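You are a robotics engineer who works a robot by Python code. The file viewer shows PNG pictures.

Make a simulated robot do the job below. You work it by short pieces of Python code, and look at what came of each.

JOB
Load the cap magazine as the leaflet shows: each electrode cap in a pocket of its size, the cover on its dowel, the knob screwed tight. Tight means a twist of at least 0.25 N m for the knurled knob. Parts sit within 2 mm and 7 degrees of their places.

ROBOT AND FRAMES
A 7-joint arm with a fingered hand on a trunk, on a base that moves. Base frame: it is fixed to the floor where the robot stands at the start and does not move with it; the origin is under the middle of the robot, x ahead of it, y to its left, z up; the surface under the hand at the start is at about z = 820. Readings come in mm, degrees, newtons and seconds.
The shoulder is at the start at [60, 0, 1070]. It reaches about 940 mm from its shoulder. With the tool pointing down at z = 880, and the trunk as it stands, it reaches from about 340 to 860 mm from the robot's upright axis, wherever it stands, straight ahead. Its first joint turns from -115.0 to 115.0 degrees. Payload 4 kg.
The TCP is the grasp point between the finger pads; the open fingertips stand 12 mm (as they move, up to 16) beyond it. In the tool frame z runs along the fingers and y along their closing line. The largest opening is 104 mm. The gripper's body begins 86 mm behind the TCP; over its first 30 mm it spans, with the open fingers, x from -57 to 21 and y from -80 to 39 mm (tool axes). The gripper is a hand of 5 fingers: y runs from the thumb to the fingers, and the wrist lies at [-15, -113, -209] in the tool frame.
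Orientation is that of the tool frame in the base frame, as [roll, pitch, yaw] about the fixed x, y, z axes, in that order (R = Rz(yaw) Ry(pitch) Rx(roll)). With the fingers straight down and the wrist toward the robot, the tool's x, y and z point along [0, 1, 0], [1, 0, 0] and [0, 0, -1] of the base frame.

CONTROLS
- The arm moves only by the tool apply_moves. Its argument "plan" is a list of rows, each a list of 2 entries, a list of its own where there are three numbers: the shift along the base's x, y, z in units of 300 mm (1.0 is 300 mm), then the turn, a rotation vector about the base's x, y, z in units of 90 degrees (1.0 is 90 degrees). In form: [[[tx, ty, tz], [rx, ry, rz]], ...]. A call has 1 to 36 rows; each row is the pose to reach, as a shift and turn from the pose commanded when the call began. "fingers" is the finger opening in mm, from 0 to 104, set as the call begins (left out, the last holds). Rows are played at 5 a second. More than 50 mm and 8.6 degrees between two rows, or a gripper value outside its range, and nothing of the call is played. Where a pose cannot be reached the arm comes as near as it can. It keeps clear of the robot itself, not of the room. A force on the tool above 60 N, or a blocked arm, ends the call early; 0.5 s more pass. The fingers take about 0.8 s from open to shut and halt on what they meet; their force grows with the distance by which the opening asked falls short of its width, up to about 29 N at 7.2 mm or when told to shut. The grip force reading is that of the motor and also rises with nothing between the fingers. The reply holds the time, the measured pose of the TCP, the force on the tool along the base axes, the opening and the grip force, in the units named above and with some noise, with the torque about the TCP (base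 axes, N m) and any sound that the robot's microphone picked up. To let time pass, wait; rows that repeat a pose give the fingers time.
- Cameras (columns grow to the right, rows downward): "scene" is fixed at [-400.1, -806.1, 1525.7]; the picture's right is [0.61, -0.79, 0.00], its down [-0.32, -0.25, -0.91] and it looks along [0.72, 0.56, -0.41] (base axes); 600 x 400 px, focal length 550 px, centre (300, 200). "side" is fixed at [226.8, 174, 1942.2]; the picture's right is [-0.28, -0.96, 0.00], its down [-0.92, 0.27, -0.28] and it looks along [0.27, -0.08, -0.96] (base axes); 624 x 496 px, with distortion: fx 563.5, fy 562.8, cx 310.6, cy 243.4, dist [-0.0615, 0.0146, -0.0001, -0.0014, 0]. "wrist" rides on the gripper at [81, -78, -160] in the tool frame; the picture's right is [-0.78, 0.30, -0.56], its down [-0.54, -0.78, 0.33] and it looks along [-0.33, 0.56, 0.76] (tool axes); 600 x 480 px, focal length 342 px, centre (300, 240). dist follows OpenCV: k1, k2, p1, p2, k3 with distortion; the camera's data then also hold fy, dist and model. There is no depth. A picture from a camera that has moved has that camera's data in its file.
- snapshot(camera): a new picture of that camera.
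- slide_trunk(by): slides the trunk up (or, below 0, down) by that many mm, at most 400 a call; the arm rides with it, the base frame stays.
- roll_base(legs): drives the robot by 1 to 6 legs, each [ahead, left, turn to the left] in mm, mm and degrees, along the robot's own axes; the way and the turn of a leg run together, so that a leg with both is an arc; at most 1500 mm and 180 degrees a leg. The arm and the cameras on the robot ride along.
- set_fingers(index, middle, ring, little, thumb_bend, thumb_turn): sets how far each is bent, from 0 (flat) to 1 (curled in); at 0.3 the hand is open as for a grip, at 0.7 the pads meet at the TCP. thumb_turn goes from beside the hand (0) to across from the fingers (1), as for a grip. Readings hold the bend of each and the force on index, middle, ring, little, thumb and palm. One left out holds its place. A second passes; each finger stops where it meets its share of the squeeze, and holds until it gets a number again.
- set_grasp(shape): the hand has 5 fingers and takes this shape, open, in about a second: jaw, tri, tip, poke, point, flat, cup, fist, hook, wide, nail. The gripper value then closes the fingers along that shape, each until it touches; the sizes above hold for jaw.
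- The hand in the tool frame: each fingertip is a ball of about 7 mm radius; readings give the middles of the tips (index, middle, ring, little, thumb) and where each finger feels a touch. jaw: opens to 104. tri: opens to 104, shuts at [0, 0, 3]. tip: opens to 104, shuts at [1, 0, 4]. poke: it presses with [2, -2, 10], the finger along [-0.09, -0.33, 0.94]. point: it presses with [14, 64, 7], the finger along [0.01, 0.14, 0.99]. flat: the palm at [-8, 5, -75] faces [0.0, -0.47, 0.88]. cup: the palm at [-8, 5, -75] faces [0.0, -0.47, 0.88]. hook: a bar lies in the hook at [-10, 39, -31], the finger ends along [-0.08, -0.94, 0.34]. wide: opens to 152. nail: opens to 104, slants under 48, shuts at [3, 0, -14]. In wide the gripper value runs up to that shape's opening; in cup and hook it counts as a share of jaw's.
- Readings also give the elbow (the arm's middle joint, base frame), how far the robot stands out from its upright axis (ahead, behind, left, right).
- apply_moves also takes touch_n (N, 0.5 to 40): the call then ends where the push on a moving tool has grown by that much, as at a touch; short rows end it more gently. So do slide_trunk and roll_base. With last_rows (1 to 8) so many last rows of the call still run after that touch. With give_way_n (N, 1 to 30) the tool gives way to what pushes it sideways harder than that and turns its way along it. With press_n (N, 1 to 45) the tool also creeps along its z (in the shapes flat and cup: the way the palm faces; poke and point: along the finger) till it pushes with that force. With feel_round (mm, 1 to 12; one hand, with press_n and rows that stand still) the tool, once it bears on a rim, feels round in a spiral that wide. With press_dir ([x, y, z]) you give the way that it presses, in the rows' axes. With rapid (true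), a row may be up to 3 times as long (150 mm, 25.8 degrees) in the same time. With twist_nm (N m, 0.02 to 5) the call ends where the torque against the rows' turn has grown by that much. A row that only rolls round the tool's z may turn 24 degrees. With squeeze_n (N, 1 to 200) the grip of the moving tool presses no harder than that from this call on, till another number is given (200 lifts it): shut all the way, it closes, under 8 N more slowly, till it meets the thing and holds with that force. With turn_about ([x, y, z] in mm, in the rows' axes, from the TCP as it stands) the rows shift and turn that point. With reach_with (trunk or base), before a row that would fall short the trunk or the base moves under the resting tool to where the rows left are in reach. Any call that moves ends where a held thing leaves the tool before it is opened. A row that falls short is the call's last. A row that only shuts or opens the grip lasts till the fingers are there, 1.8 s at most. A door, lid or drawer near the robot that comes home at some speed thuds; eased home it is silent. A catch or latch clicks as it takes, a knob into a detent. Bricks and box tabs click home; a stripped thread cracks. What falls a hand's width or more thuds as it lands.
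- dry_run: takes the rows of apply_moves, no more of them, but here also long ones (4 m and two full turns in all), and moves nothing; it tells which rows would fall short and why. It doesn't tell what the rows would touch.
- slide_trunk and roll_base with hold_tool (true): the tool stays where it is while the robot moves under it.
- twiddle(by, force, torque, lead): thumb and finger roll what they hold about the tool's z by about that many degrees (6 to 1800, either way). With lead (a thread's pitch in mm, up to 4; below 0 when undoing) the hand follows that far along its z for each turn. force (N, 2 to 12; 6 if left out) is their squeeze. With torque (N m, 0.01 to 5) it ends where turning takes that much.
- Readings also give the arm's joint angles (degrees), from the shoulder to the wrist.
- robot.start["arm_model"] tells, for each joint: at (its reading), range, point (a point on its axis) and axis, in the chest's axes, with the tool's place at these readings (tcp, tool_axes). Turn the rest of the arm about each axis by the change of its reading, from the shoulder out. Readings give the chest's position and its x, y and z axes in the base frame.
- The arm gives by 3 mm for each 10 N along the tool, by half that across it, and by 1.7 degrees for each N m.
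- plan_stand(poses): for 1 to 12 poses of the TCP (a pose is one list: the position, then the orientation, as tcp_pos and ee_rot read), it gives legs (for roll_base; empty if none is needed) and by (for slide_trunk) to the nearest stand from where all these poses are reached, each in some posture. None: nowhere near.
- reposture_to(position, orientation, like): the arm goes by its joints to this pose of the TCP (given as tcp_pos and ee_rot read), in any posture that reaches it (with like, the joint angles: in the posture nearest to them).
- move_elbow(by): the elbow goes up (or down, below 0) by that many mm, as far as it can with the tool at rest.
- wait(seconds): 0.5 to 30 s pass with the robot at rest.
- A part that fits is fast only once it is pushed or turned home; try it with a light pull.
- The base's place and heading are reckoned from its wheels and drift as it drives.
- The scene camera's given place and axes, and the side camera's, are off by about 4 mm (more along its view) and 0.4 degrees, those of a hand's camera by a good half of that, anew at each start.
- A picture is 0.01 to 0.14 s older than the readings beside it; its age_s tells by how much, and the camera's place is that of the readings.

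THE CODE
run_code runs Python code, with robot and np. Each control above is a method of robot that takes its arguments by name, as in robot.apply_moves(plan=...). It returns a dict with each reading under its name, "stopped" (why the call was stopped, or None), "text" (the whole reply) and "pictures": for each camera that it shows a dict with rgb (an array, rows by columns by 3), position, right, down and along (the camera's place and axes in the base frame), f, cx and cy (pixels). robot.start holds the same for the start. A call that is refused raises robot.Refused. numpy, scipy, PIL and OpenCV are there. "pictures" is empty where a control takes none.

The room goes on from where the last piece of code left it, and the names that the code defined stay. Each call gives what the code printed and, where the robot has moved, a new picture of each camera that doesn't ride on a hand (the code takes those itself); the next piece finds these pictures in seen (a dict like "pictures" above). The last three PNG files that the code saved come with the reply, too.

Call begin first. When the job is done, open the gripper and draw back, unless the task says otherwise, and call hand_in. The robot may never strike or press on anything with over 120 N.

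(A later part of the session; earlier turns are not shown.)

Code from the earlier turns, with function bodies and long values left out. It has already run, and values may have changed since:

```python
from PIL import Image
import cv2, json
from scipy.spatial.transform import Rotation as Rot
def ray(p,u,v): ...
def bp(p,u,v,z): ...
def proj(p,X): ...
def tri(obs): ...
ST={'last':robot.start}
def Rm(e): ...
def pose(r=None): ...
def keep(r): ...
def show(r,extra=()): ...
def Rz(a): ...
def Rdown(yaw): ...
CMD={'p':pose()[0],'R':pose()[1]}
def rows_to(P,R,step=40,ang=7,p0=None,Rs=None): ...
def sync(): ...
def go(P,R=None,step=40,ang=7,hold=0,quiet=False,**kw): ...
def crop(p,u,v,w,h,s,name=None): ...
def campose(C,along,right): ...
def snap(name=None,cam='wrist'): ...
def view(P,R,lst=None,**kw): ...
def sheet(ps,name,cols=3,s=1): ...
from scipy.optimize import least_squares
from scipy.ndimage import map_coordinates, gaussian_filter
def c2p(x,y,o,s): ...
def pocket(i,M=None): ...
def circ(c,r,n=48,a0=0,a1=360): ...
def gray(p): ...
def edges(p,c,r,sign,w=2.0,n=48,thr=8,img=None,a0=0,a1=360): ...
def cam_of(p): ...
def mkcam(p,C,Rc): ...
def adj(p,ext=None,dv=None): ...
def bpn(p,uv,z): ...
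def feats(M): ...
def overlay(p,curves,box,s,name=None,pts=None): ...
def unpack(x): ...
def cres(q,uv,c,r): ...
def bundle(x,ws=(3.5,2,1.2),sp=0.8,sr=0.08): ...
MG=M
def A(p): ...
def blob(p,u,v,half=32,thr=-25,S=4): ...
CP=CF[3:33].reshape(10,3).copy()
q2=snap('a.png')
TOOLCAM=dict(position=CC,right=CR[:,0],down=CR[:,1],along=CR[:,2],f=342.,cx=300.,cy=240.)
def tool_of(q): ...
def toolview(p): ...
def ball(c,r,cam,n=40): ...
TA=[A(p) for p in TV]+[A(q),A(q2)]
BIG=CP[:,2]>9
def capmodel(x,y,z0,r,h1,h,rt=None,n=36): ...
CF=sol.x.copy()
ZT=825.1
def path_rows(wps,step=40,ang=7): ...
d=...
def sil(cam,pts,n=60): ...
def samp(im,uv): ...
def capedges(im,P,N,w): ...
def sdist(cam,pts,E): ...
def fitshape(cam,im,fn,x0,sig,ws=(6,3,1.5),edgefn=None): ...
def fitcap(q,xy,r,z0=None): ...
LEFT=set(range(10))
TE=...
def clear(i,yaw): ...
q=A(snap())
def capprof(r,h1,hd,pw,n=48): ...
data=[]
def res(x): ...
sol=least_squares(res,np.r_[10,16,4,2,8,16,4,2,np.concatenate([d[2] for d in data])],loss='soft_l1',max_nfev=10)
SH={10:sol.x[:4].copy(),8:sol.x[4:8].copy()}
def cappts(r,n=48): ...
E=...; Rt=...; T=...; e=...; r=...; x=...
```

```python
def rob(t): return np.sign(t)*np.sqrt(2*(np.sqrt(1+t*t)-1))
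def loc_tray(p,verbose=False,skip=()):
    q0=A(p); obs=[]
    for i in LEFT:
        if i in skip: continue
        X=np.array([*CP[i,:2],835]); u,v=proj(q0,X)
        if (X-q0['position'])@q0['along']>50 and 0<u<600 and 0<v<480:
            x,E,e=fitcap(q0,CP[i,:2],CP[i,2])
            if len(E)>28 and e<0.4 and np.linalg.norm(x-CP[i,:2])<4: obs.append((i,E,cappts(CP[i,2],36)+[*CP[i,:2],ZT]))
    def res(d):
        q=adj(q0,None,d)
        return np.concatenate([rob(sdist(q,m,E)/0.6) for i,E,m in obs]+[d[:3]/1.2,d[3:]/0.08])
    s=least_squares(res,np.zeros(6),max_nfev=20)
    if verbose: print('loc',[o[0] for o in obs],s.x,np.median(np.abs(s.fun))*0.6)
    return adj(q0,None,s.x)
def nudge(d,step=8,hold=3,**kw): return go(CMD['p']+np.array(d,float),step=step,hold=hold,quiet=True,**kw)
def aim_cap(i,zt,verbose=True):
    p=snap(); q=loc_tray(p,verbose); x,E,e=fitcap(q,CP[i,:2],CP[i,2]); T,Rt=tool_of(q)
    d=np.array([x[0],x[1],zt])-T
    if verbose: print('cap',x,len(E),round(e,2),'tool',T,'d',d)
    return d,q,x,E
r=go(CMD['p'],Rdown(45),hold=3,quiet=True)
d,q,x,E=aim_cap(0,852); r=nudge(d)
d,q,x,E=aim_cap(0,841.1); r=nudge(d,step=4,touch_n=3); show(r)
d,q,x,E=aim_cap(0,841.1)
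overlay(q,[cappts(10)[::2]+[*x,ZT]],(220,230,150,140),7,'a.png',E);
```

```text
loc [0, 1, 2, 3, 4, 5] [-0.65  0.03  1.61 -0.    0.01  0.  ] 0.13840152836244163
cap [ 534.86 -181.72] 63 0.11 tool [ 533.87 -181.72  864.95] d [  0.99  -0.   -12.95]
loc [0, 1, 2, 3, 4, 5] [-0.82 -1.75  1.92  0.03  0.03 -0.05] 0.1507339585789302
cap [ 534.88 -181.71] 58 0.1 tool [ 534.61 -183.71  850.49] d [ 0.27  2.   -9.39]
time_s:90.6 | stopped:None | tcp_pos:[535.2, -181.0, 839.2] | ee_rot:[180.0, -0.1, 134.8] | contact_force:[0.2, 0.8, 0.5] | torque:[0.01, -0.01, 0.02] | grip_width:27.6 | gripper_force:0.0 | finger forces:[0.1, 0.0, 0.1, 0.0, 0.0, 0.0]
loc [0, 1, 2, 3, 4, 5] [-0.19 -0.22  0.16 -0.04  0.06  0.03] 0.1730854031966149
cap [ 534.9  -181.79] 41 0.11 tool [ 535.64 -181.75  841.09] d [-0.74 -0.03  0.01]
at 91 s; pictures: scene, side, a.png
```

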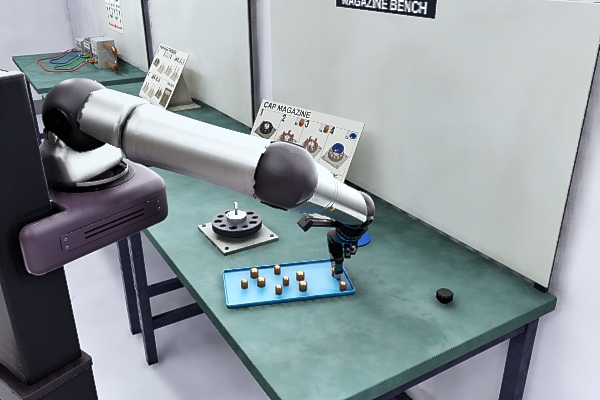

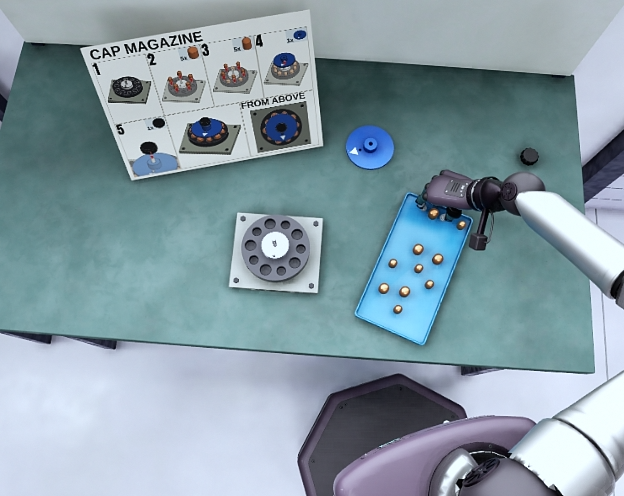

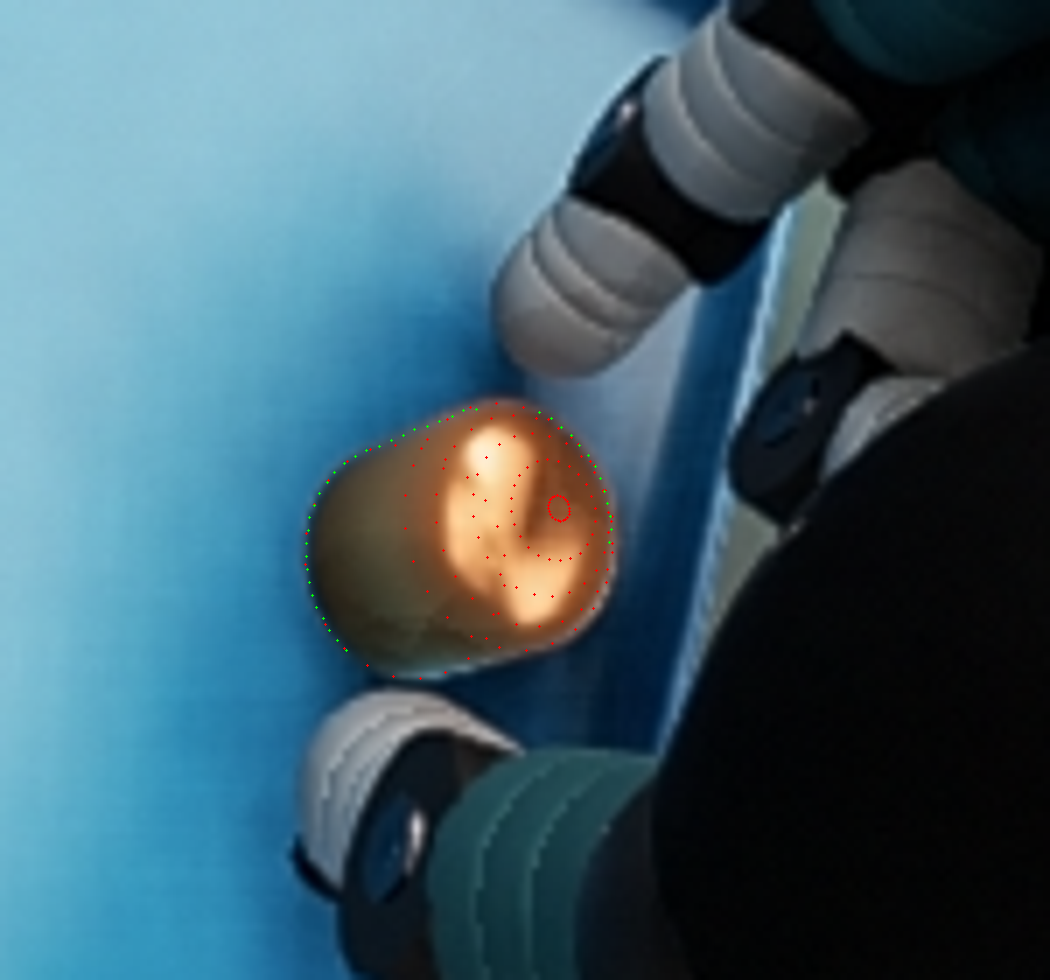

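```python
r=nudge([-0.5,0,0]); 
r=go(CMD['p'],hold=4,fingers=0,squeeze_n=8); print(r['text'])
p=snap(); q=loc_tray(p,True,skip=(0,)); x,E,e=fitcap(q,CP[0,:2],10); T,Rt=tool_of(q); print(x,len(E),e,T,'in tool',Rt.T@(np.r_[x,ZT]-T))
i1=overlay(q,[cappts(10)[::2]+[*x,ZT]],(220,230,150,140),5,None,E)
H0=Rt.T@(np.r_[x,ZT]-T)
r=nudge([0,0,20],step=5); show(r,['fingertips'])
def heldpts(h,r,n=48):
    m=cappts(r,n)*[1,1,-1]+[0,0,11.5]
    return m@Rot.from_rotvec([h[3],h[4],0],degrees=True).as_matrix().T+[h[0],h[1],h[2]-11.5]
def heldbase(h): return Rot.from_rotvec([h[3],h[4],0],degrees=True).as_matrix()@[0,0,11.5]+[h[0],h[1],h[2]-11.5]
def fitheld(p,r,h0,edgefn=None,sig=(2,2,0.4,2,6)):
    return fitshape(TOOLCAM,p['rgb'],lambda h:heldpts(h,r),h0,np.array(sig,float),ws=(4,2,1.5),edgefn=edgefn)
p=snap(); h,E,e=fitheld(p,10,np.r_[H0,0,0]); print(h,len(E),e,heldbase(h))
i2=overlay(toolview(p),[heldpts(h,10)[::2]],(220,230,150,140),5,None,E)
sheet([i1,i2],'a.png',2)
```

```text
time_s:93.7 | stopped:None | tcp_pos:[534.3, -179.4, 839.2] | ee_rot:[180.0, -0.1, 134.8] | contact_force:[-0.4, 0.1, 1.1] | torque:[0.0, -0.01, 0.01] | grip_width:15.9 | gripper_force:7.9 | finger forces:[7.7, 0.1, 0.0, 0.0, 7.8, 0.0]
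time_s: 93.7
tcp_pos: [534.3, -179.4, 839.2]
ee_rot: [180.0, -0.1, 134.8]
contact_force: [-0.4, 0.1, 1.1]
mean force: [-0.06, -0.03, 0.03]
torque: [0.0, -0.01, 0.01]
grip_width: 15.9
gripper_force: 7.9
shape: tip
bend: [0.64, 1.0, 1.0, 1.0, 0.64, 1.0]
finger forces: [7.7, 0.1, 0.0, 0.0, 7.8, 0.0]
fingertips: [[0.5, 13.9, 4.8], [-7.6, -3.1, -57.8], [-24.3, -6.0, -64.8], [-36.9, -6.2, -69.6], [-0.6, -16.2, 3.9]]
touch: [[-0.3, 9.3, 4.4], -, -, -, [0.3, -10.0, 2.3]]
joint angles: [71.5, 99.7, 60.1, 78.6, -56.3, 32.9, -61.8]
elbow: [168.7, -325.9, 1229.4]
joints allow a turn about the tool's z of: [100.0, -130.0]
trunk travel left (down, up): [-870.0, 120.0]
robot x, y, heading: [-0.1, 0.5, -0.1]
stands out: [595.0, 276.0, 276.0, 390.0]
chest position: [1.1, -1.3, 1288.4]
chest axes: [[1.0, 0.0, -0.0013], [0.0, 1.0, 0.0009], [0.0013, -0.0009, 1.0]]
loc [1, 2, 3, 4, 5] [ 0.54 -0.12  1.69  0.02 -0.01  0.04] 0.1749756162447377
[ 535.49 -180.8 ] 42 0.12151581941242284 [ 535.3  -180.93  841.11] in tool [-0.09  0.23 16.  ]
time_s:95.2 | stopped:None | tcp_pos:[535.3, -179.3, 858.0] | ee_rot:[180.0, -0.1, 134.8] | contact_force:[0.1, 0.6, -0.2] | torque:[0.0, 0.02, -0.02] | grip_width:15.9 | gripper_force:8.5 | finger forces:[7.7, 0.0, 0.0, 0.0, 7.8, 0.0] | fingertips:[[0.5, 13.9, 4.8], [-8.4, -1.5, -59.1], [-24.6, -5.2, -65.7], [-37.0, -4.3, -70.7], [-0.6, -16.2, 3.9]]
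[-0.24  0.11 15.89  0.02  0.54] 30 0.057428408896328165 [-0.13  0.1  15.89]
at 95 s; pictures: scene, side, a.png
```

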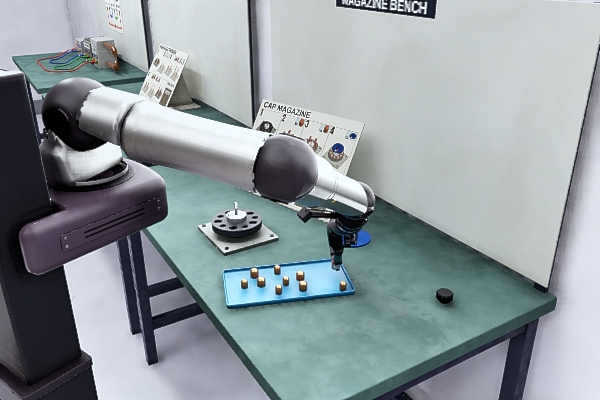

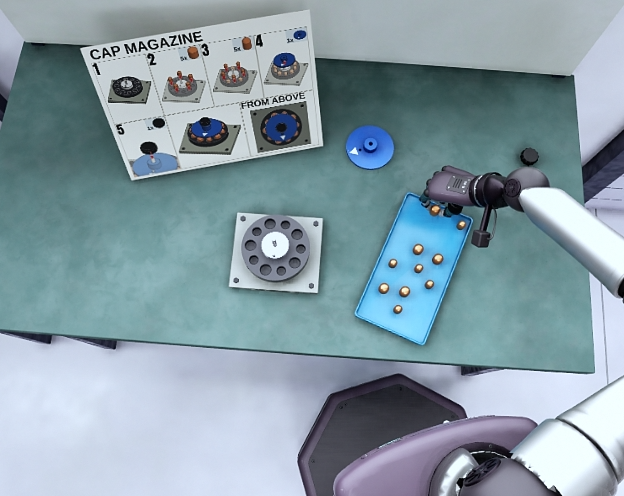

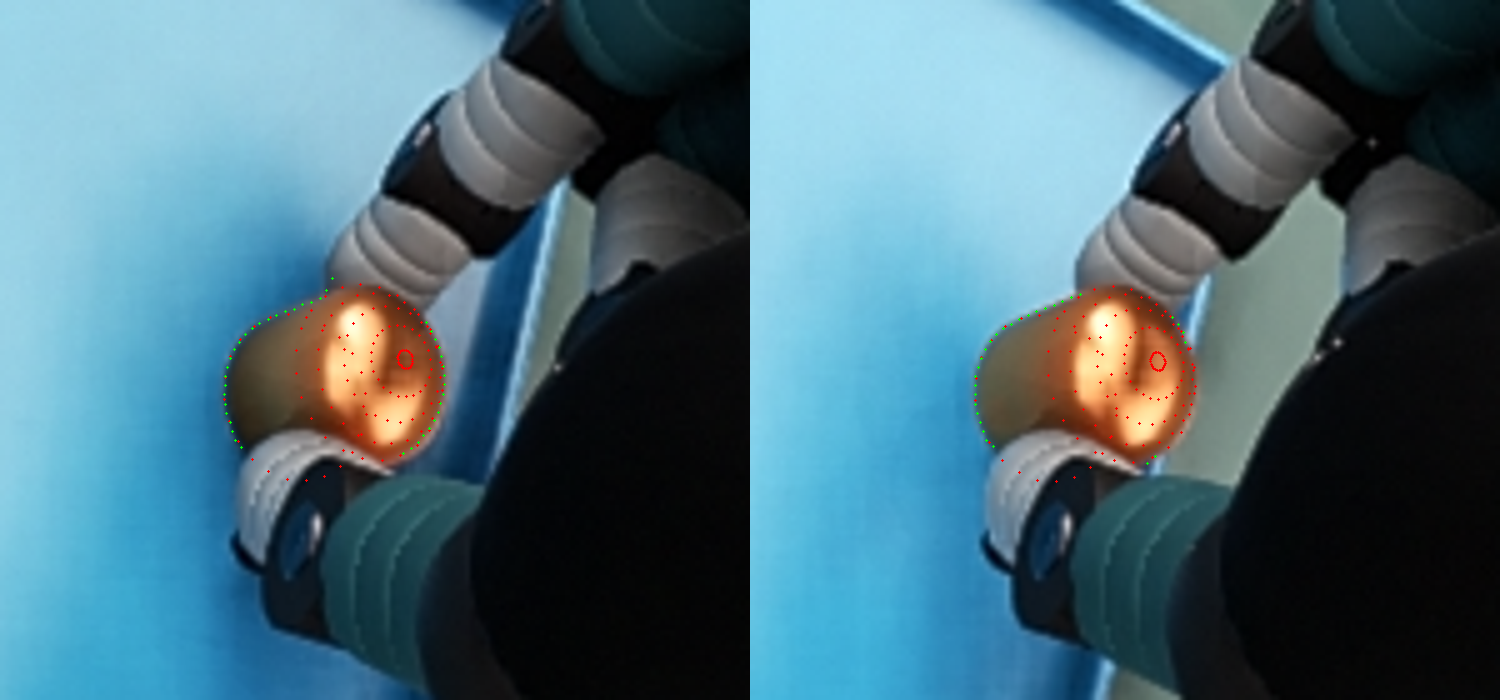

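```python
HANDPOLY=np.array([(278,283),(285,258),(305,235),(330,208),(380,172),(420,175),(600,320),(600,480),(480,480),(410,375),(335,395),(258,360),(255,312),(258,292)],np.float32)
FILLED={}
def inside(poly,uv,m=0): return np.array([cv2.pointPolygonTest(poly,(float(a),float(b)),True)>-m for a,b in uv],bool)
def loc_mag(p,verbose=False,ws=(3.0,1.5,1.0),polys=None,hub=True,d0=None):
    q0=A(p); d=np.zeros(6) if d0 is None else np.array(d0,float); F=feats(MG)
    if not hub: F=F[:10]
    if 'Rd_ok' in MG: F=F+[(np.array([MG['cx'],MG['cy'],MG['z']]),MG['Rd'],0)]
    polys=[HANDPOLY] if polys is None else polys
    for w in ws:
        q=adj(q0,None,d); obs=[]
        PL=list(polys)+[cv2.convexHull(proj(q,cappts(r_,24)+pocket(i)+[0,0,-DEPTH]*np.array(1)).astype(np.float32)[24:])[:,0] for i,r_ in FILLED.items()]
        for c,r_,s in F:
            uv=edges(q,c,r_,s,w=w,n=40,thr=5)
            for pl in PL:
                if len(uv): uv=uv[~inside(pl,uv,1.5)]
            if len(uv)>2: obs.append((c,r_,uv))
        def res(d):
            q=adj(q0,None,d); o=[]
            for c,r_,uv in obs:
                t=cres(q,uv,c,r_)/0.4; o.append(np.sign(t)*np.sqrt(np.log1p(t*t)))
            return np.concatenate(o+[d[:3]/1.5,d[3:]/0.1])
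        s=least_squares(res,d,max_nfev=20); d=s.x
    q=adj(q0,None,d); q['pts']=np.vstack([o[2] for o in obs]); q['err']=np.median(np.abs(s.fun))*0.4; q['d']=d
    if verbose: print('locmag',len(q['pts']),d,round(q['err'],3))
    return q
DEPTH=10.
HELD=h.copy()
def aim_pocket(i,dz,verbose=True):
    p=snap(); q=loc_mag(p,verbose); T,Rt=tool_of(q); B=T+Rt@heldbase(HELD)
    d=pocket(i)+[0,0,dz]-B
    if verbose: print('base-pocket',B-pocket(i),'tool tilt',Rt[:2,2]*57.3)
    return d,q
def magview(q,name=None,r_=10,box=(190,220,200,170),s=5):
    T,Rt=tool_of(q)
    return overlay(q,[circ(c,r,60) for c,r,_ in feats(MG)]+([heldpts(HELD,r_)[:48]@Rt.T+T] if r_ else []),box,s,name)
r=go([CMD['p'][0],CMD['p'][1],950],quiet=True)
P=pocket(4)
r=go([P[0],P[1],950],Rdown(0),step=30,quiet=True)
r=go([P[0],P[1],895],step=20,hold=3); print(r['joint angles'])
d,q=aim_pocket(4,10)
magview(q,'a.png'); Image.fromarray(q['rgb']).save('w.png')
```

```text
time_s:99.0 | stopped:stopped in row 10: the held thing left the tool; the commanded pose is now the measured one | tcp_pos:[560.2, 96.7, 948.5] | ee_rot:[179.9, -0.2, 91.8] | contact_force:[0.6, -0.4, 0.1] | torque:[-0.01, -0.01, -0.03] | grip_width:0.7 | gripper_force:0.5 | finger forces:[0.0, 0.0, 0.0, 0.0, 0.1, 0.0]
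time_s:101.7 | stopped:None | tcp_pos:[560.7, 104.7, 894.8] | ee_rot:[179.9, -0.2, 92.0] | contact_force:[-0.1, -0.6, -0.6] | torque:[0.0, -0.04, 0.02] | grip_width:0.4 | gripper_force:7.9 | finger forces:[0.1, 0.0, 0.0, 0.0, 0.0, 0.0]
[-15.7, 65.5, -4.0, 101.9, 10.4, -23.9, 2.4]
locmag 380 [-1.9  -0.04 -0.21  0.   -0.02 -0.01] 0.091
base-pocket [ 0.01 -1.65 11.46] tool tilt [-0.    0.14]
at 102 s; pictures: scene, side, a.png, w.png
```

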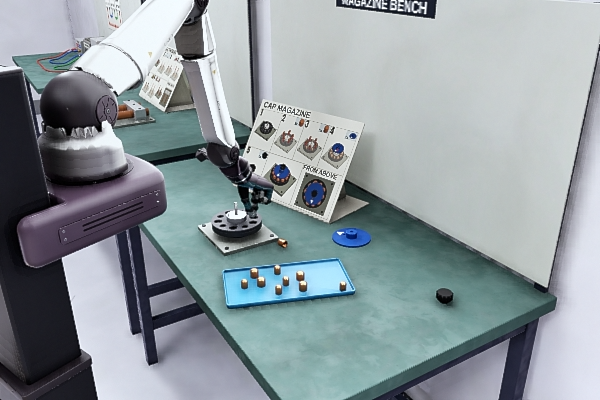

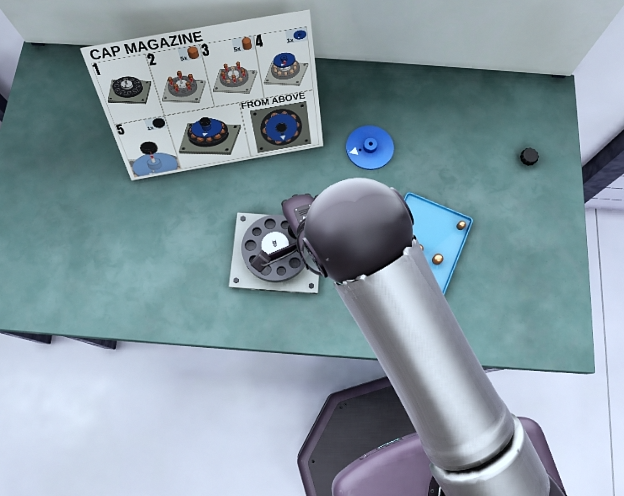

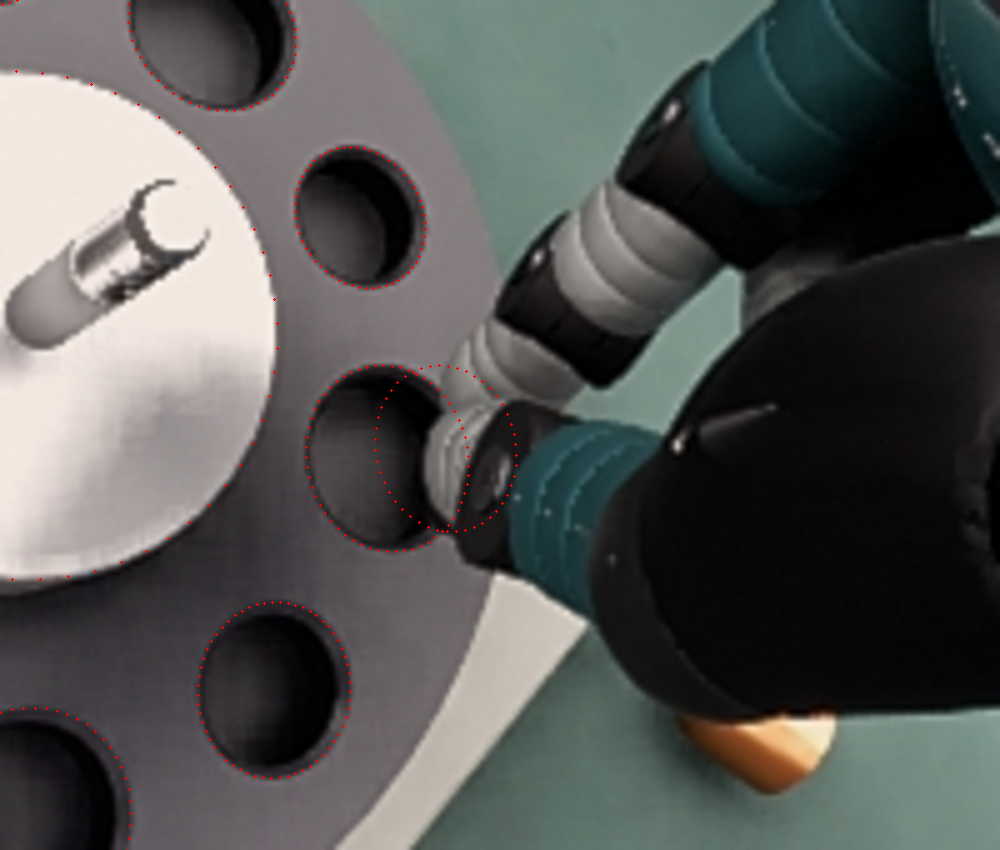

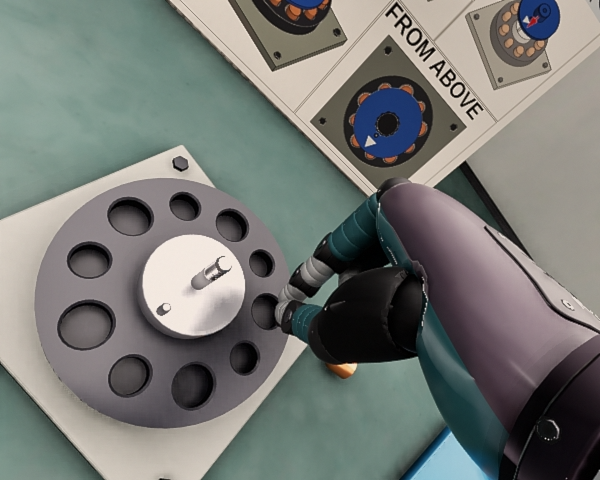

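```python
r=go([560,100,950],quiet=True)
print(bp(seen['scene'],283,243,833))
DV=[]
view([590,-20,930],Rdown(0),DV,fingers=31)
view([530,-10,900],Rdown(-30),DV)
sheet(DV,'a.png',2,1.5)
crop(seen['scene'],275,240,80,60,10,'b.png');
```

```text
[584.59  15.5  833.  ]
[590 -20 930] [589.4, -23.9, 931.1] [-179.8, 0.2, 89.9] cam-> [590.  -23.7 931.9] [6.7, 60.3, 1.6, 101.1, -7.5, -18.2, 1.6] [190.0, -190.0]
[530 -10 900] [529.2, -13.4, 899.9] [-180.0, -0.2, 59.7] cam-> [528.75 -12.65 900.9 ] [-16.4, 64.7, -12.7, 108.4, 33.4, -24.2, 9.7] [10.0, -60.0]
crop origin 235 210 scale 10
at 106 s; pictures: scene, side, a.png, b.png
```

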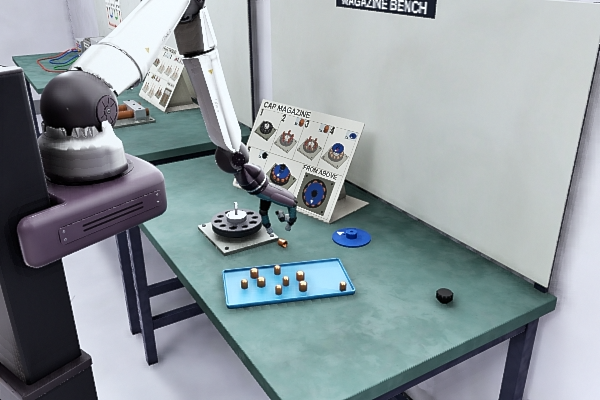

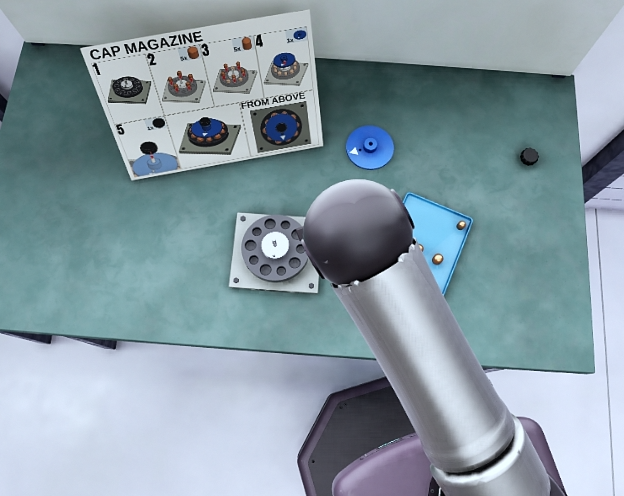

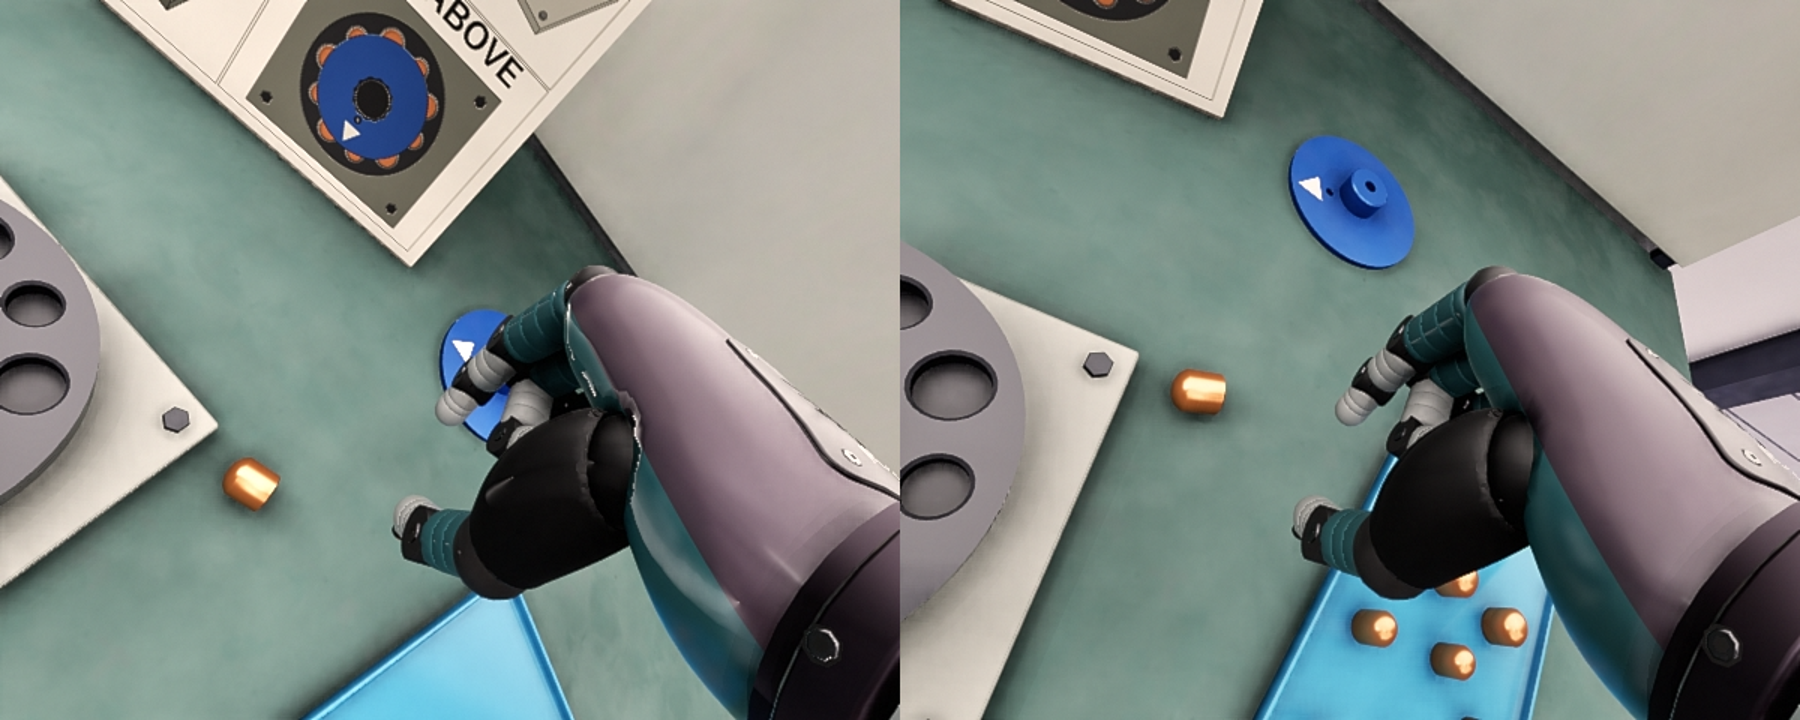

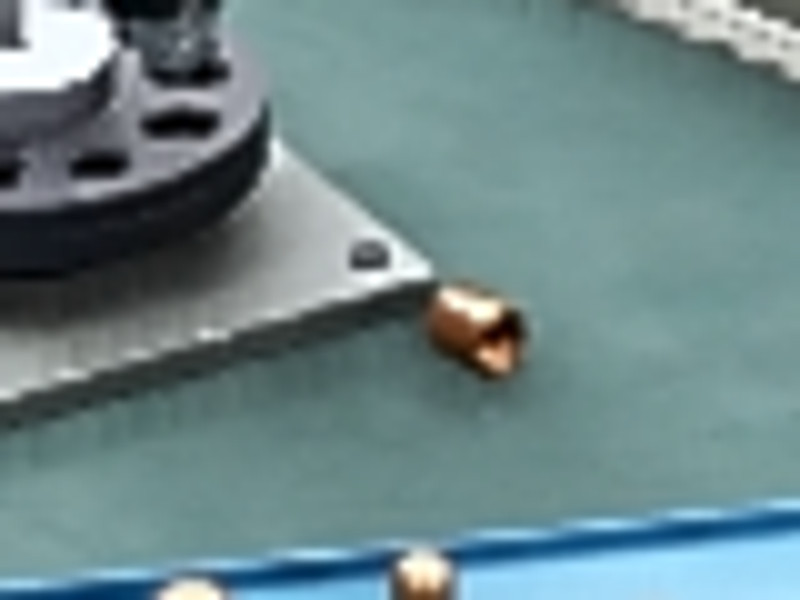

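```python
def greenedges(im,P,N,w):
    ts=np.arange(-w-2.5,w+2.51,0.25); V=samp(im,P[:,None]+N[:,None]*ts[None,:,None])
    f=V[...,1]-V[...,0]; E=[];NN=[]
    for i in range(len(P)):
        best=None
        for k in range(10,len(ts)-10):
            if f[i,k-9]<-8 and f[i,k+9]>6:
                d=f[i,k+2]-f[i,k-2]
                if best is None or d>best[0]: best=(d,k)
        if best:
            k=best[1]; b=f[i]; mid=(b[k-9]+b[k+9])/2
            for kk in range(k-8,k+9):
                if b[kk]<=mid<b[kk+1]:
                    E.append(P[i]+N[i]*(ts[kk]+0.25*(mid-b[kk])/(b[kk+1]-b[kk]))); NN.append(N[i]); break
    return np.array(E).reshape(-1,2),np.array(NN).reshape(-1,2)
def lying(x,y,z,az,r=10,sh=None):
    m=cappts(r) if sh is None else capprof(*sh)
    a=np.array([np.cos(np.radians(az)),np.sin(np.radians(az)),0]); b=np.array([0,0,1.]); c=np.cross(b,a)
    return (m-[0,0,8])@np.stack([c,b,a],0)+[x,y,z]
D0,D1=[loc_mag(p,True) for p in DV]
X,e=tri([(D0,167,322),(D1,199,261)]); print(X,e)
ims=[];Es=[]
for q in (D0,D1):
    x,E,e=fitshape(q,q['rgb'],lambda x:lying(x[0],x[1],832,x[2]),[X[0],X[1],90],np.array([5,5,30.]),edgefn=greenedges); print(x,len(E),e); Es.append(E)
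def res(x): return np.concatenate([sdist(q,lying(*x[:4],sh=x[4:]),E) for q,E in zip((D0,D1),Es)])/0.3
s=least_squares(res,[x[0],x[1],832,x[2],10,16,6,2.4],loss='soft_l1',bounds=([0,-500,800,-200,5,5,1,1],[900,500,900,200,15,25,12,6])); print(s.x,np.median(abs(s.fun))*0.3)
LY=s.x.copy()
for q,E in zip((D0,D1),Es):
    u,v=proj(q,LY[:3]); ims.append(overlay(q,[lying(*LY[:4],sh=LY[4:])[::2]],(int(u)-35,int(v)-35,70,70),10,None,E))
sheet(ims,'a.png',2)
```

```text
locmag 69 [-0.3   0.2  -0.01  0.    0.    0.03] 0.065
locmag 80 [ 0.47 -0.59 -0.43 -0.   -0.   -0.  ] 0.068
[574.14  15.46 829.03] [[-0.0, 0.0], [0.0, 0.0]]
[573.45  14.08  83.46] 70 0.3340210449915446
[573.36  14.75  83.41] 69 0.4104067640598146
[574.08  14.22 829.74  84.5    9.69  16.59   5.2    2.86] 0.09556147186287944
at 106 s; pictures: a.png
```

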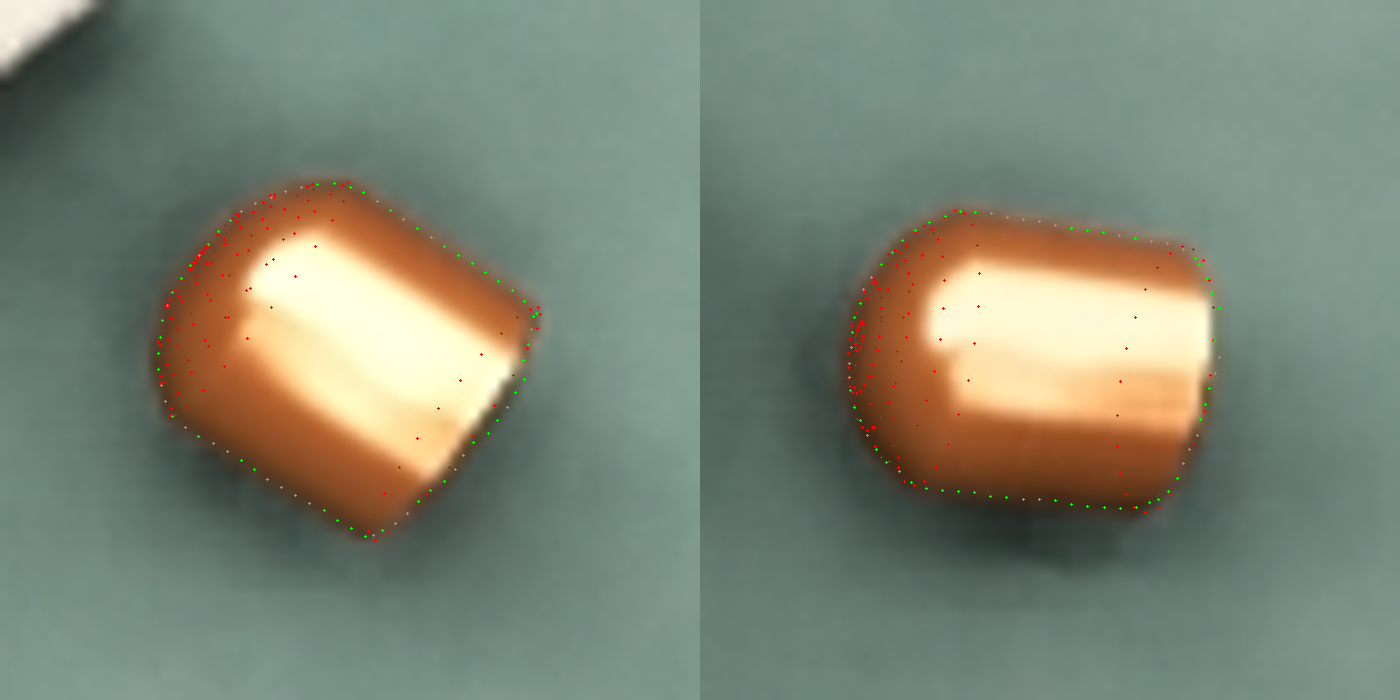

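```python
LEFT.discard(0)
SH[10]=np.array([9.82,16.2,5.8,2.4]); 
def approach(i,yaw,hb=11.5,open_=None,verbose=True):
    r_=CP[i,2]; open_=open_ or 2*r_+11
    if CMD['p'][2]<930: go([CMD['p'][0],CMD['p'][1],935],quiet=True)
    r=go([CP[i,0],CP[i,1],935],Rdown(yaw),fingers=open_,quiet=True)
    assert not r['stopped']
    r=go([CP[i,0],CP[i,1],864],hold=3,quiet=True); assert not r['stopped']
    zt=ZT+hb+4.5
    d,q,x,E=aim_cap(i,860,verbose); CP[i,:2]=x if np.linalg.norm(x-CP[i,:2])>0.6 else CP[i,:2]
    r=nudge(d); assert not r['stopped']
    d,q,x,E=aim_cap(i,zt+3,verbose); r=nudge(d,step=4,touch_n=3); assert not r['stopped']
    for k in range(4):
        d,q,x,E=aim_cap(i,zt,verbose)
        if np.abs(d).max()<0.6: break
        r=nudge(d,step=4,touch_n=3); assert not r['stopped']
    T,Rt=tool_of(q)
    return Rt.T@(np.r_[x,ZT]-T)
def inhand(r_,h0,ims=None,edgefn=None):
    p=snap(); h,E,e=fitheld(p,r_,h0,edgefn,sig=(2,2,0.6,3,8)); r=ST['last']
    print('t',r['time_s'],'h',h,len(E),round(e,2),'w',r['grip_width'],r['finger forces'],r['fingertips'][0],r['fingertips'][4],r.get('touch'))
    if ims is not None: ims.append(overlay(toolview(p),[heldpts(h,r_)[::4]],(240,250,100,100),4,None,E))
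    return h
H0=approach(7,-20); print(H0)
r=go(CMD['p'],hold=4,fingers=0,squeeze_n=8,quiet=True)
ims=[]; h=inhand(10,np.r_[H0,0,0],ims)
r=nudge([0,0,3]); h=inhand(10,h,ims)
for k in range(4):
    r=keep(robot.wait(seconds=2.5)); h=inhand(10,h,ims)
    if r['stopped']: print(r['stopped']); break
sheet(ims,'a.png',3)
```

```text
loc [7, 9] [ 0.29 -0.43  0.52  0.   -0.03 -0.04] 0.09863459185512487
cap [413.49 -31.93] 70 0.07 tool [412.55 -33.2  865.18] d [ 0.95  1.27 -5.18]
loc [7, 9] [ 0.46  0.39  0.36  0.    0.   -0.01] 0.10542193526637486
cap [413.52 -31.97] 64 0.12 tool [413.89 -32.49 859.54] d [ -0.37   0.52 -15.44]
loc [7, 9] [ 0.66 -0.45  0.71  0.   -0.02 -0.02] 0.1188676254966531
cap [413.51 -31.96] 65 0.12 tool [413.38 -32.78 843.07] d [ 0.13  0.82 -1.97]
loc [7, 9] [ 1.14 -2.   -0.23  0.   -0.02 -0.01] 0.11933838328887666
cap [413.51 -31.96] 65 0.13 tool [413.65 -31.64 841.43] d [-0.14 -0.31 -0.33]
[-0.43 -0.   16.33]
t 114.5 h [-0.86 -1.29 15.95 -0.23 -0.08] 42 0.11 w 18.9 [6.3, 0.1, 0.0, 0.1, 6.4, 0.1] [1.2, 13.2, 2.7] [-0.4, -17.0, 3.7] [[-0.8, 8.6, 2.5], None, None, None, [-0.8, -10.8, 1.5]]
t 115.4 h [-0.68 -1.41 15.61  0.15 -0.44] 42 0.09 w 19.0 [6.5, 0.0, 0.0, 0.0, 6.5, 0.1] [1.2, 13.2, 2.7] [0.3, -17.2, 1.1] [[-1.3, 7.9, 3.3], None, None, None, [-1.2, -11.1, 2.0]]
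t 117.9 h [-0.52 -1.6  15.31 -0.22 -0.73] 43 0.1 w 19.0 [6.4, 0.0, 0.0, 0.0, 6.3, 0.1] [1.2, 13.2, 2.7] [0.3, -17.2, 1.1] [[-1.2, 7.7, 3.0], None, None, None, [-0.1, -11.3, 2.2]]
t 120.4 h [-0.39 -1.72 15.08 -0.5  -1.09] 43 0.11 w 19.0 [6.3, 0.0, 0.0, 0.0, 6.3, 0.1] [1.2, 13.2, 2.7] [0.3, -17.2, 1.1] [[-0.7, 7.5, 3.3], None, None, None, [-1.4, -11.8, 1.6]]
t 122.9 h [-0.34 -1.73 15.01 -0.24 -1.11] 43 0.09 w 19.0 [6.4, 0.1, 0.0, 0.0, 6.4, 0.1] [1.2, 13.2, 2.7] [0.3, -17.2, 1.1] [[-0.9, 8.4, 2.8], None, None, None, [-1.0, -11.5, 2.0]]
t 125.4 h [-0.28 -1.83 14.89 -0.62 -1.33] 43 0.1 w 19.0 [6.4, 0.1, 0.0, 0.0, 6.4, 0.1] [1.2, 13.2, 2.7] [0.3, -17.2, 1.1] [[-1.0, 7.7, 3.0], None, None, None, [-1.2, -11.7, 1.2]]
at 125 s; pictures: scene, side, a.png
```

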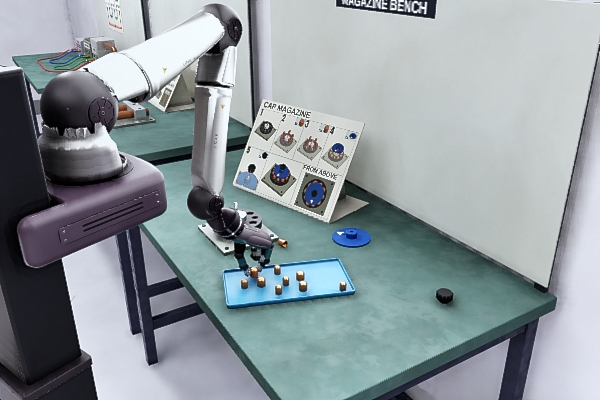

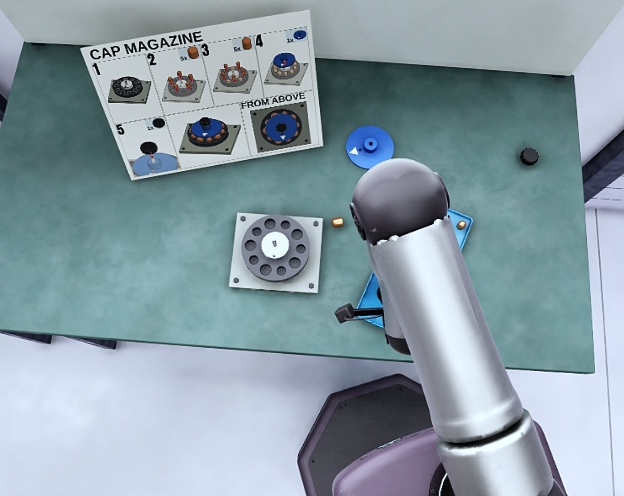

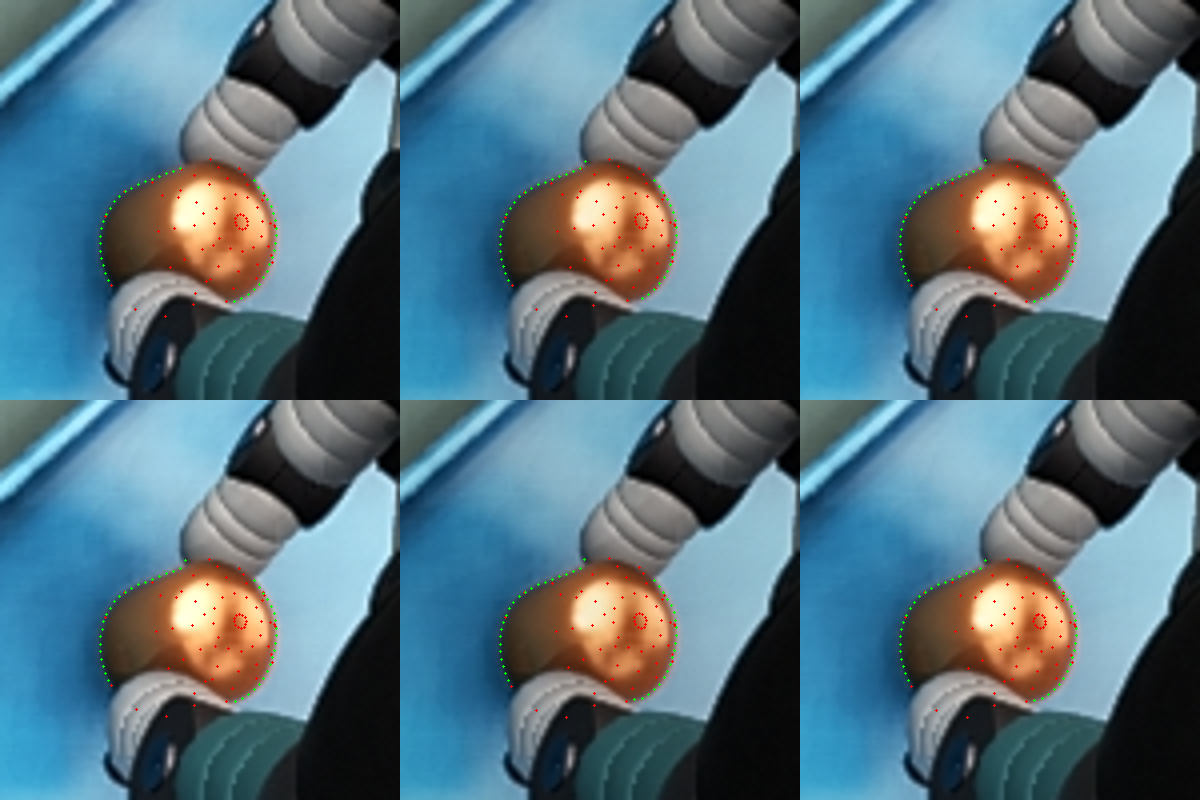

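```python
hp=np.r_[H0,0,0]; hp[1]=-1.3
ims=[]
P0=CMD['p'].copy()
def chk(r):
    if r['stopped']: raise RuntimeError(r['stopped'])
    return inhand(10,hp,ims)
chk(go(P0+[-35,28,0],step=8,quiet=True))
chk(go(P0,step=15,quiet=True))
chk(go(P0+[-35,28,0],step=25,quiet=True))
chk(go(CMD['p'],Rdown(0),ang=4,quiet=True))
chk(go(CMD['p'],Rdown(-20),ang=4,quiet=True))
chk(go(P0,step=25,quiet=True))
sheet(ims,'a.png',3)
```

```text
t 127.2 h [-1.06 -1.06 16.11  2.11  1.39] 42 0.1 w 19.0 [6.4, 0.1, 0.0, 0.1, 6.3, 0.0] [1.2, 13.2, 2.7] [0.3, -17.2, 1.1] [[-1.6, 7.6, 3.2], None, None, None, [-1.4, -10.6, 2.2]]
t 128.2 h [-1.06 -0.24 16.16  3.86  1.02] 42 0.09 w 18.3 [5.5, 0.0, 0.0, 0.0, 5.5, 0.0] [0.1, 14.1, 4.1] [-0.1, -16.9, 2.7] [[-0.2, 8.8, 3.7], None, None, None, [-0.8, -9.4, 1.6]]
t 129.7 h [-0.97 -0.52 16.18  3.22  0.9 ] 42 0.13 w 17.2 [5.6, 0.0, 0.0, 0.0, 5.7, 0.0] [0.9, 13.7, 3.7] [-0.1, -16.9, 2.7] [[0.3, 8.8, 4.1], None, None, None, [-0.8, -10.8, 3.7]]
t 131.3 h [-0.57 -0.48 16.04  3.83  0.71] 41 0.09 w 18.0 [5.9, 0.0, 0.1, 0.0, 5.9, 0.1] [0.9, 13.7, 3.7] [1.4, -16.0, 2.6] [[0.5, 8.9, 4.8], None, None, None, [-0.9, -11.8, 1.6]]
t 132.8 h [-0.66 -0.36 16.07  4.64  1.35] 42 0.12 w 18.3 [5.7, 0.0, 0.0, 0.0, 5.8, 0.1] [0.9, 13.7, 3.7] [1.4, -16.0, 2.6] [[-0.1, 9.0, 3.8], None, None, None, [-1.4, -10.1, 2.2]]
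t 133.7 h [-0.64 -0.39 16.12  3.83  0.97] 41 0.09 w 18.3 [5.8, 0.0, 0.0, 0.1, 5.6, 0.0] [0.9, 13.7, 3.7] [1.4, -16.0, 2.6] [[0.3, 9.0, 4.2], None, None, None, [-1.4, -10.4, 1.8]]
at 134 s; pictures: scene, side, a.png
```

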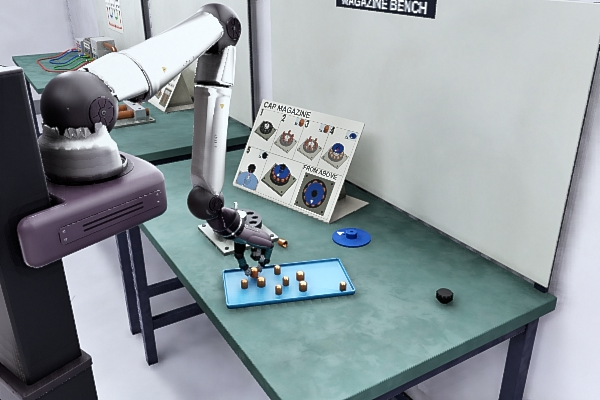

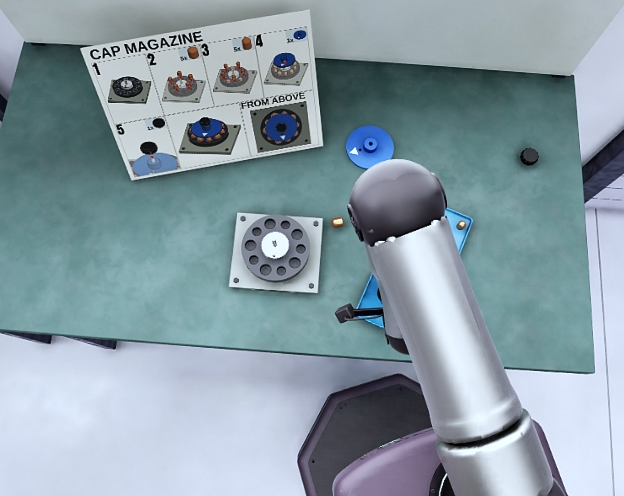

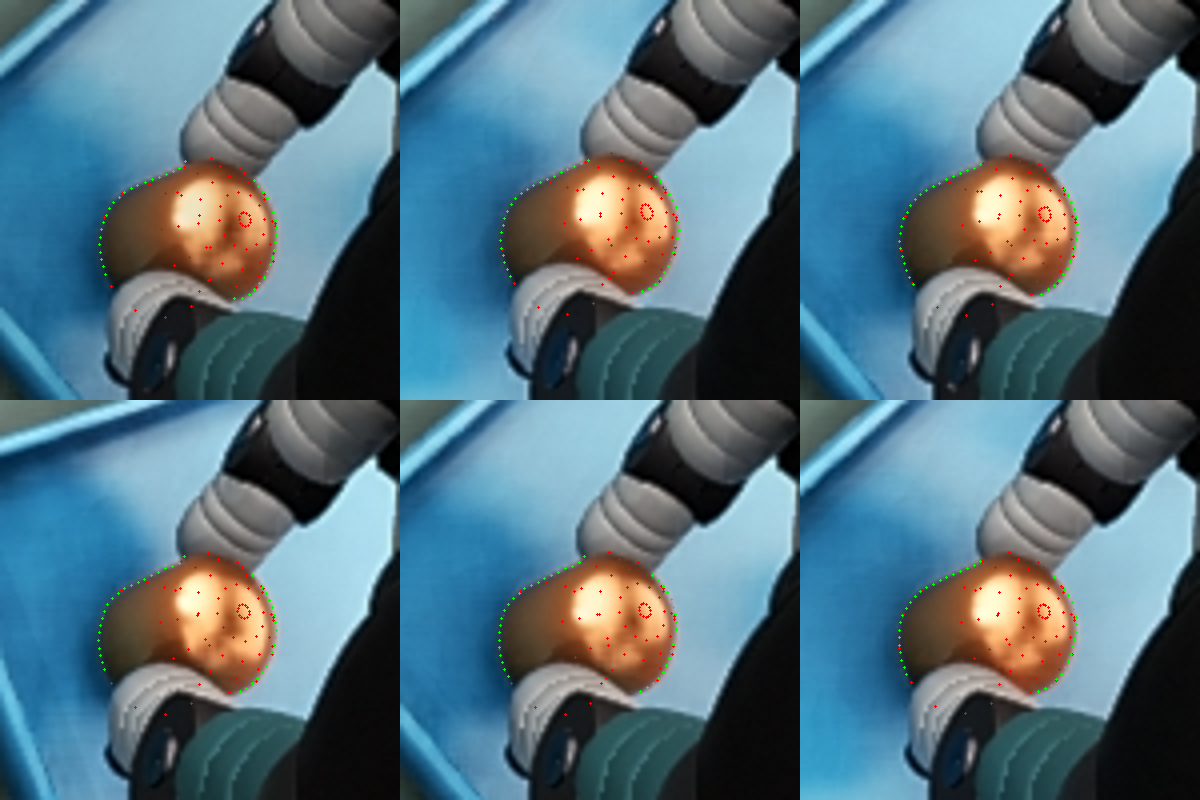

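```python
r=nudge([0,0,-4.5],step=1,touch_n=1.5,hold=0); show(r)
r=go(CMD['p'],hold=4,fingers=30,quiet=True)
r=nudge([0,0,30],step=8)
p=snap(); q=A(p); x,E,e=fitcap(q,CP[7,:2],10); print(x,len(E),e,CP[7])
r=nudge([0,0,50],step=20)
r=keep(robot.set_grasp(shape='tri')); 
r=go(CMD['p'],hold=4,fingers=31,quiet=True); print(r['fingertips'])
r=go([x[0],x[1],868],hold=3,quiet=True)
LEFT.discard(7)
q=loc_tray(snap(),True); x,E,e=fitcap(q,x,10); print(x,len(E),e); CP[7,:2]=x; LEFT.add(7)
Image.fromarray(q['rgb']).save('w.png')
```

```text
time_s:135.4 | stopped:stopped in row 5: the force on the tool changed by as much as was asked; the commanded pose now lies on the row's line, as far along as the tool got | tcp_pos:[413.1, -31.3, 840.0] | ee_rot:[-179.9, -0.2, 70.2] | contact_force:[0.9, -0.2, -0.7] | torque:[0.03, 0.06, -0.01] | grip_width:18.3 | gripper_force:8.7 | finger forces:[6.0, 0.0, 0.0, 0.0, 5.8, 0.0]
time_s:135.4 | stopped:stopped in row 5: the force on the tool changed by as much as was asked; the commanded pose now lies on the row's line, as far along as the tool got | tcp_pos:[413.1, -31.3, 840.0] | ee_rot:[-179.9, -0.2, 70.2] | contact_force:[0.9, -0.2, -0.7] | torque:[0.03, 0.06, -0.01] | grip_width:18.3 | gripper_force:8.7 | finger forces:[6.0, 0.0, 0.0, 0.0, 5.8, 0.0]
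[410.94 -31.58] 59 0.06089917932007438 [413.52 -31.99  10.  ]
[[8.0, 21.6, 3.8], [-8.8, 23.3, 3.5], [-25.1, -7.1, -55.3], [-36.0, -8.6, -62.8], [0.2, -23.2, 4.2]]
loc [2, 9] [ 0.96 -0.06  1.35  0.    0.    0.01] 0.15978084170023849
[412.09 -31.86] 70 0.10705080829991331
at 145 s; pictures: scene, side, w.png
```

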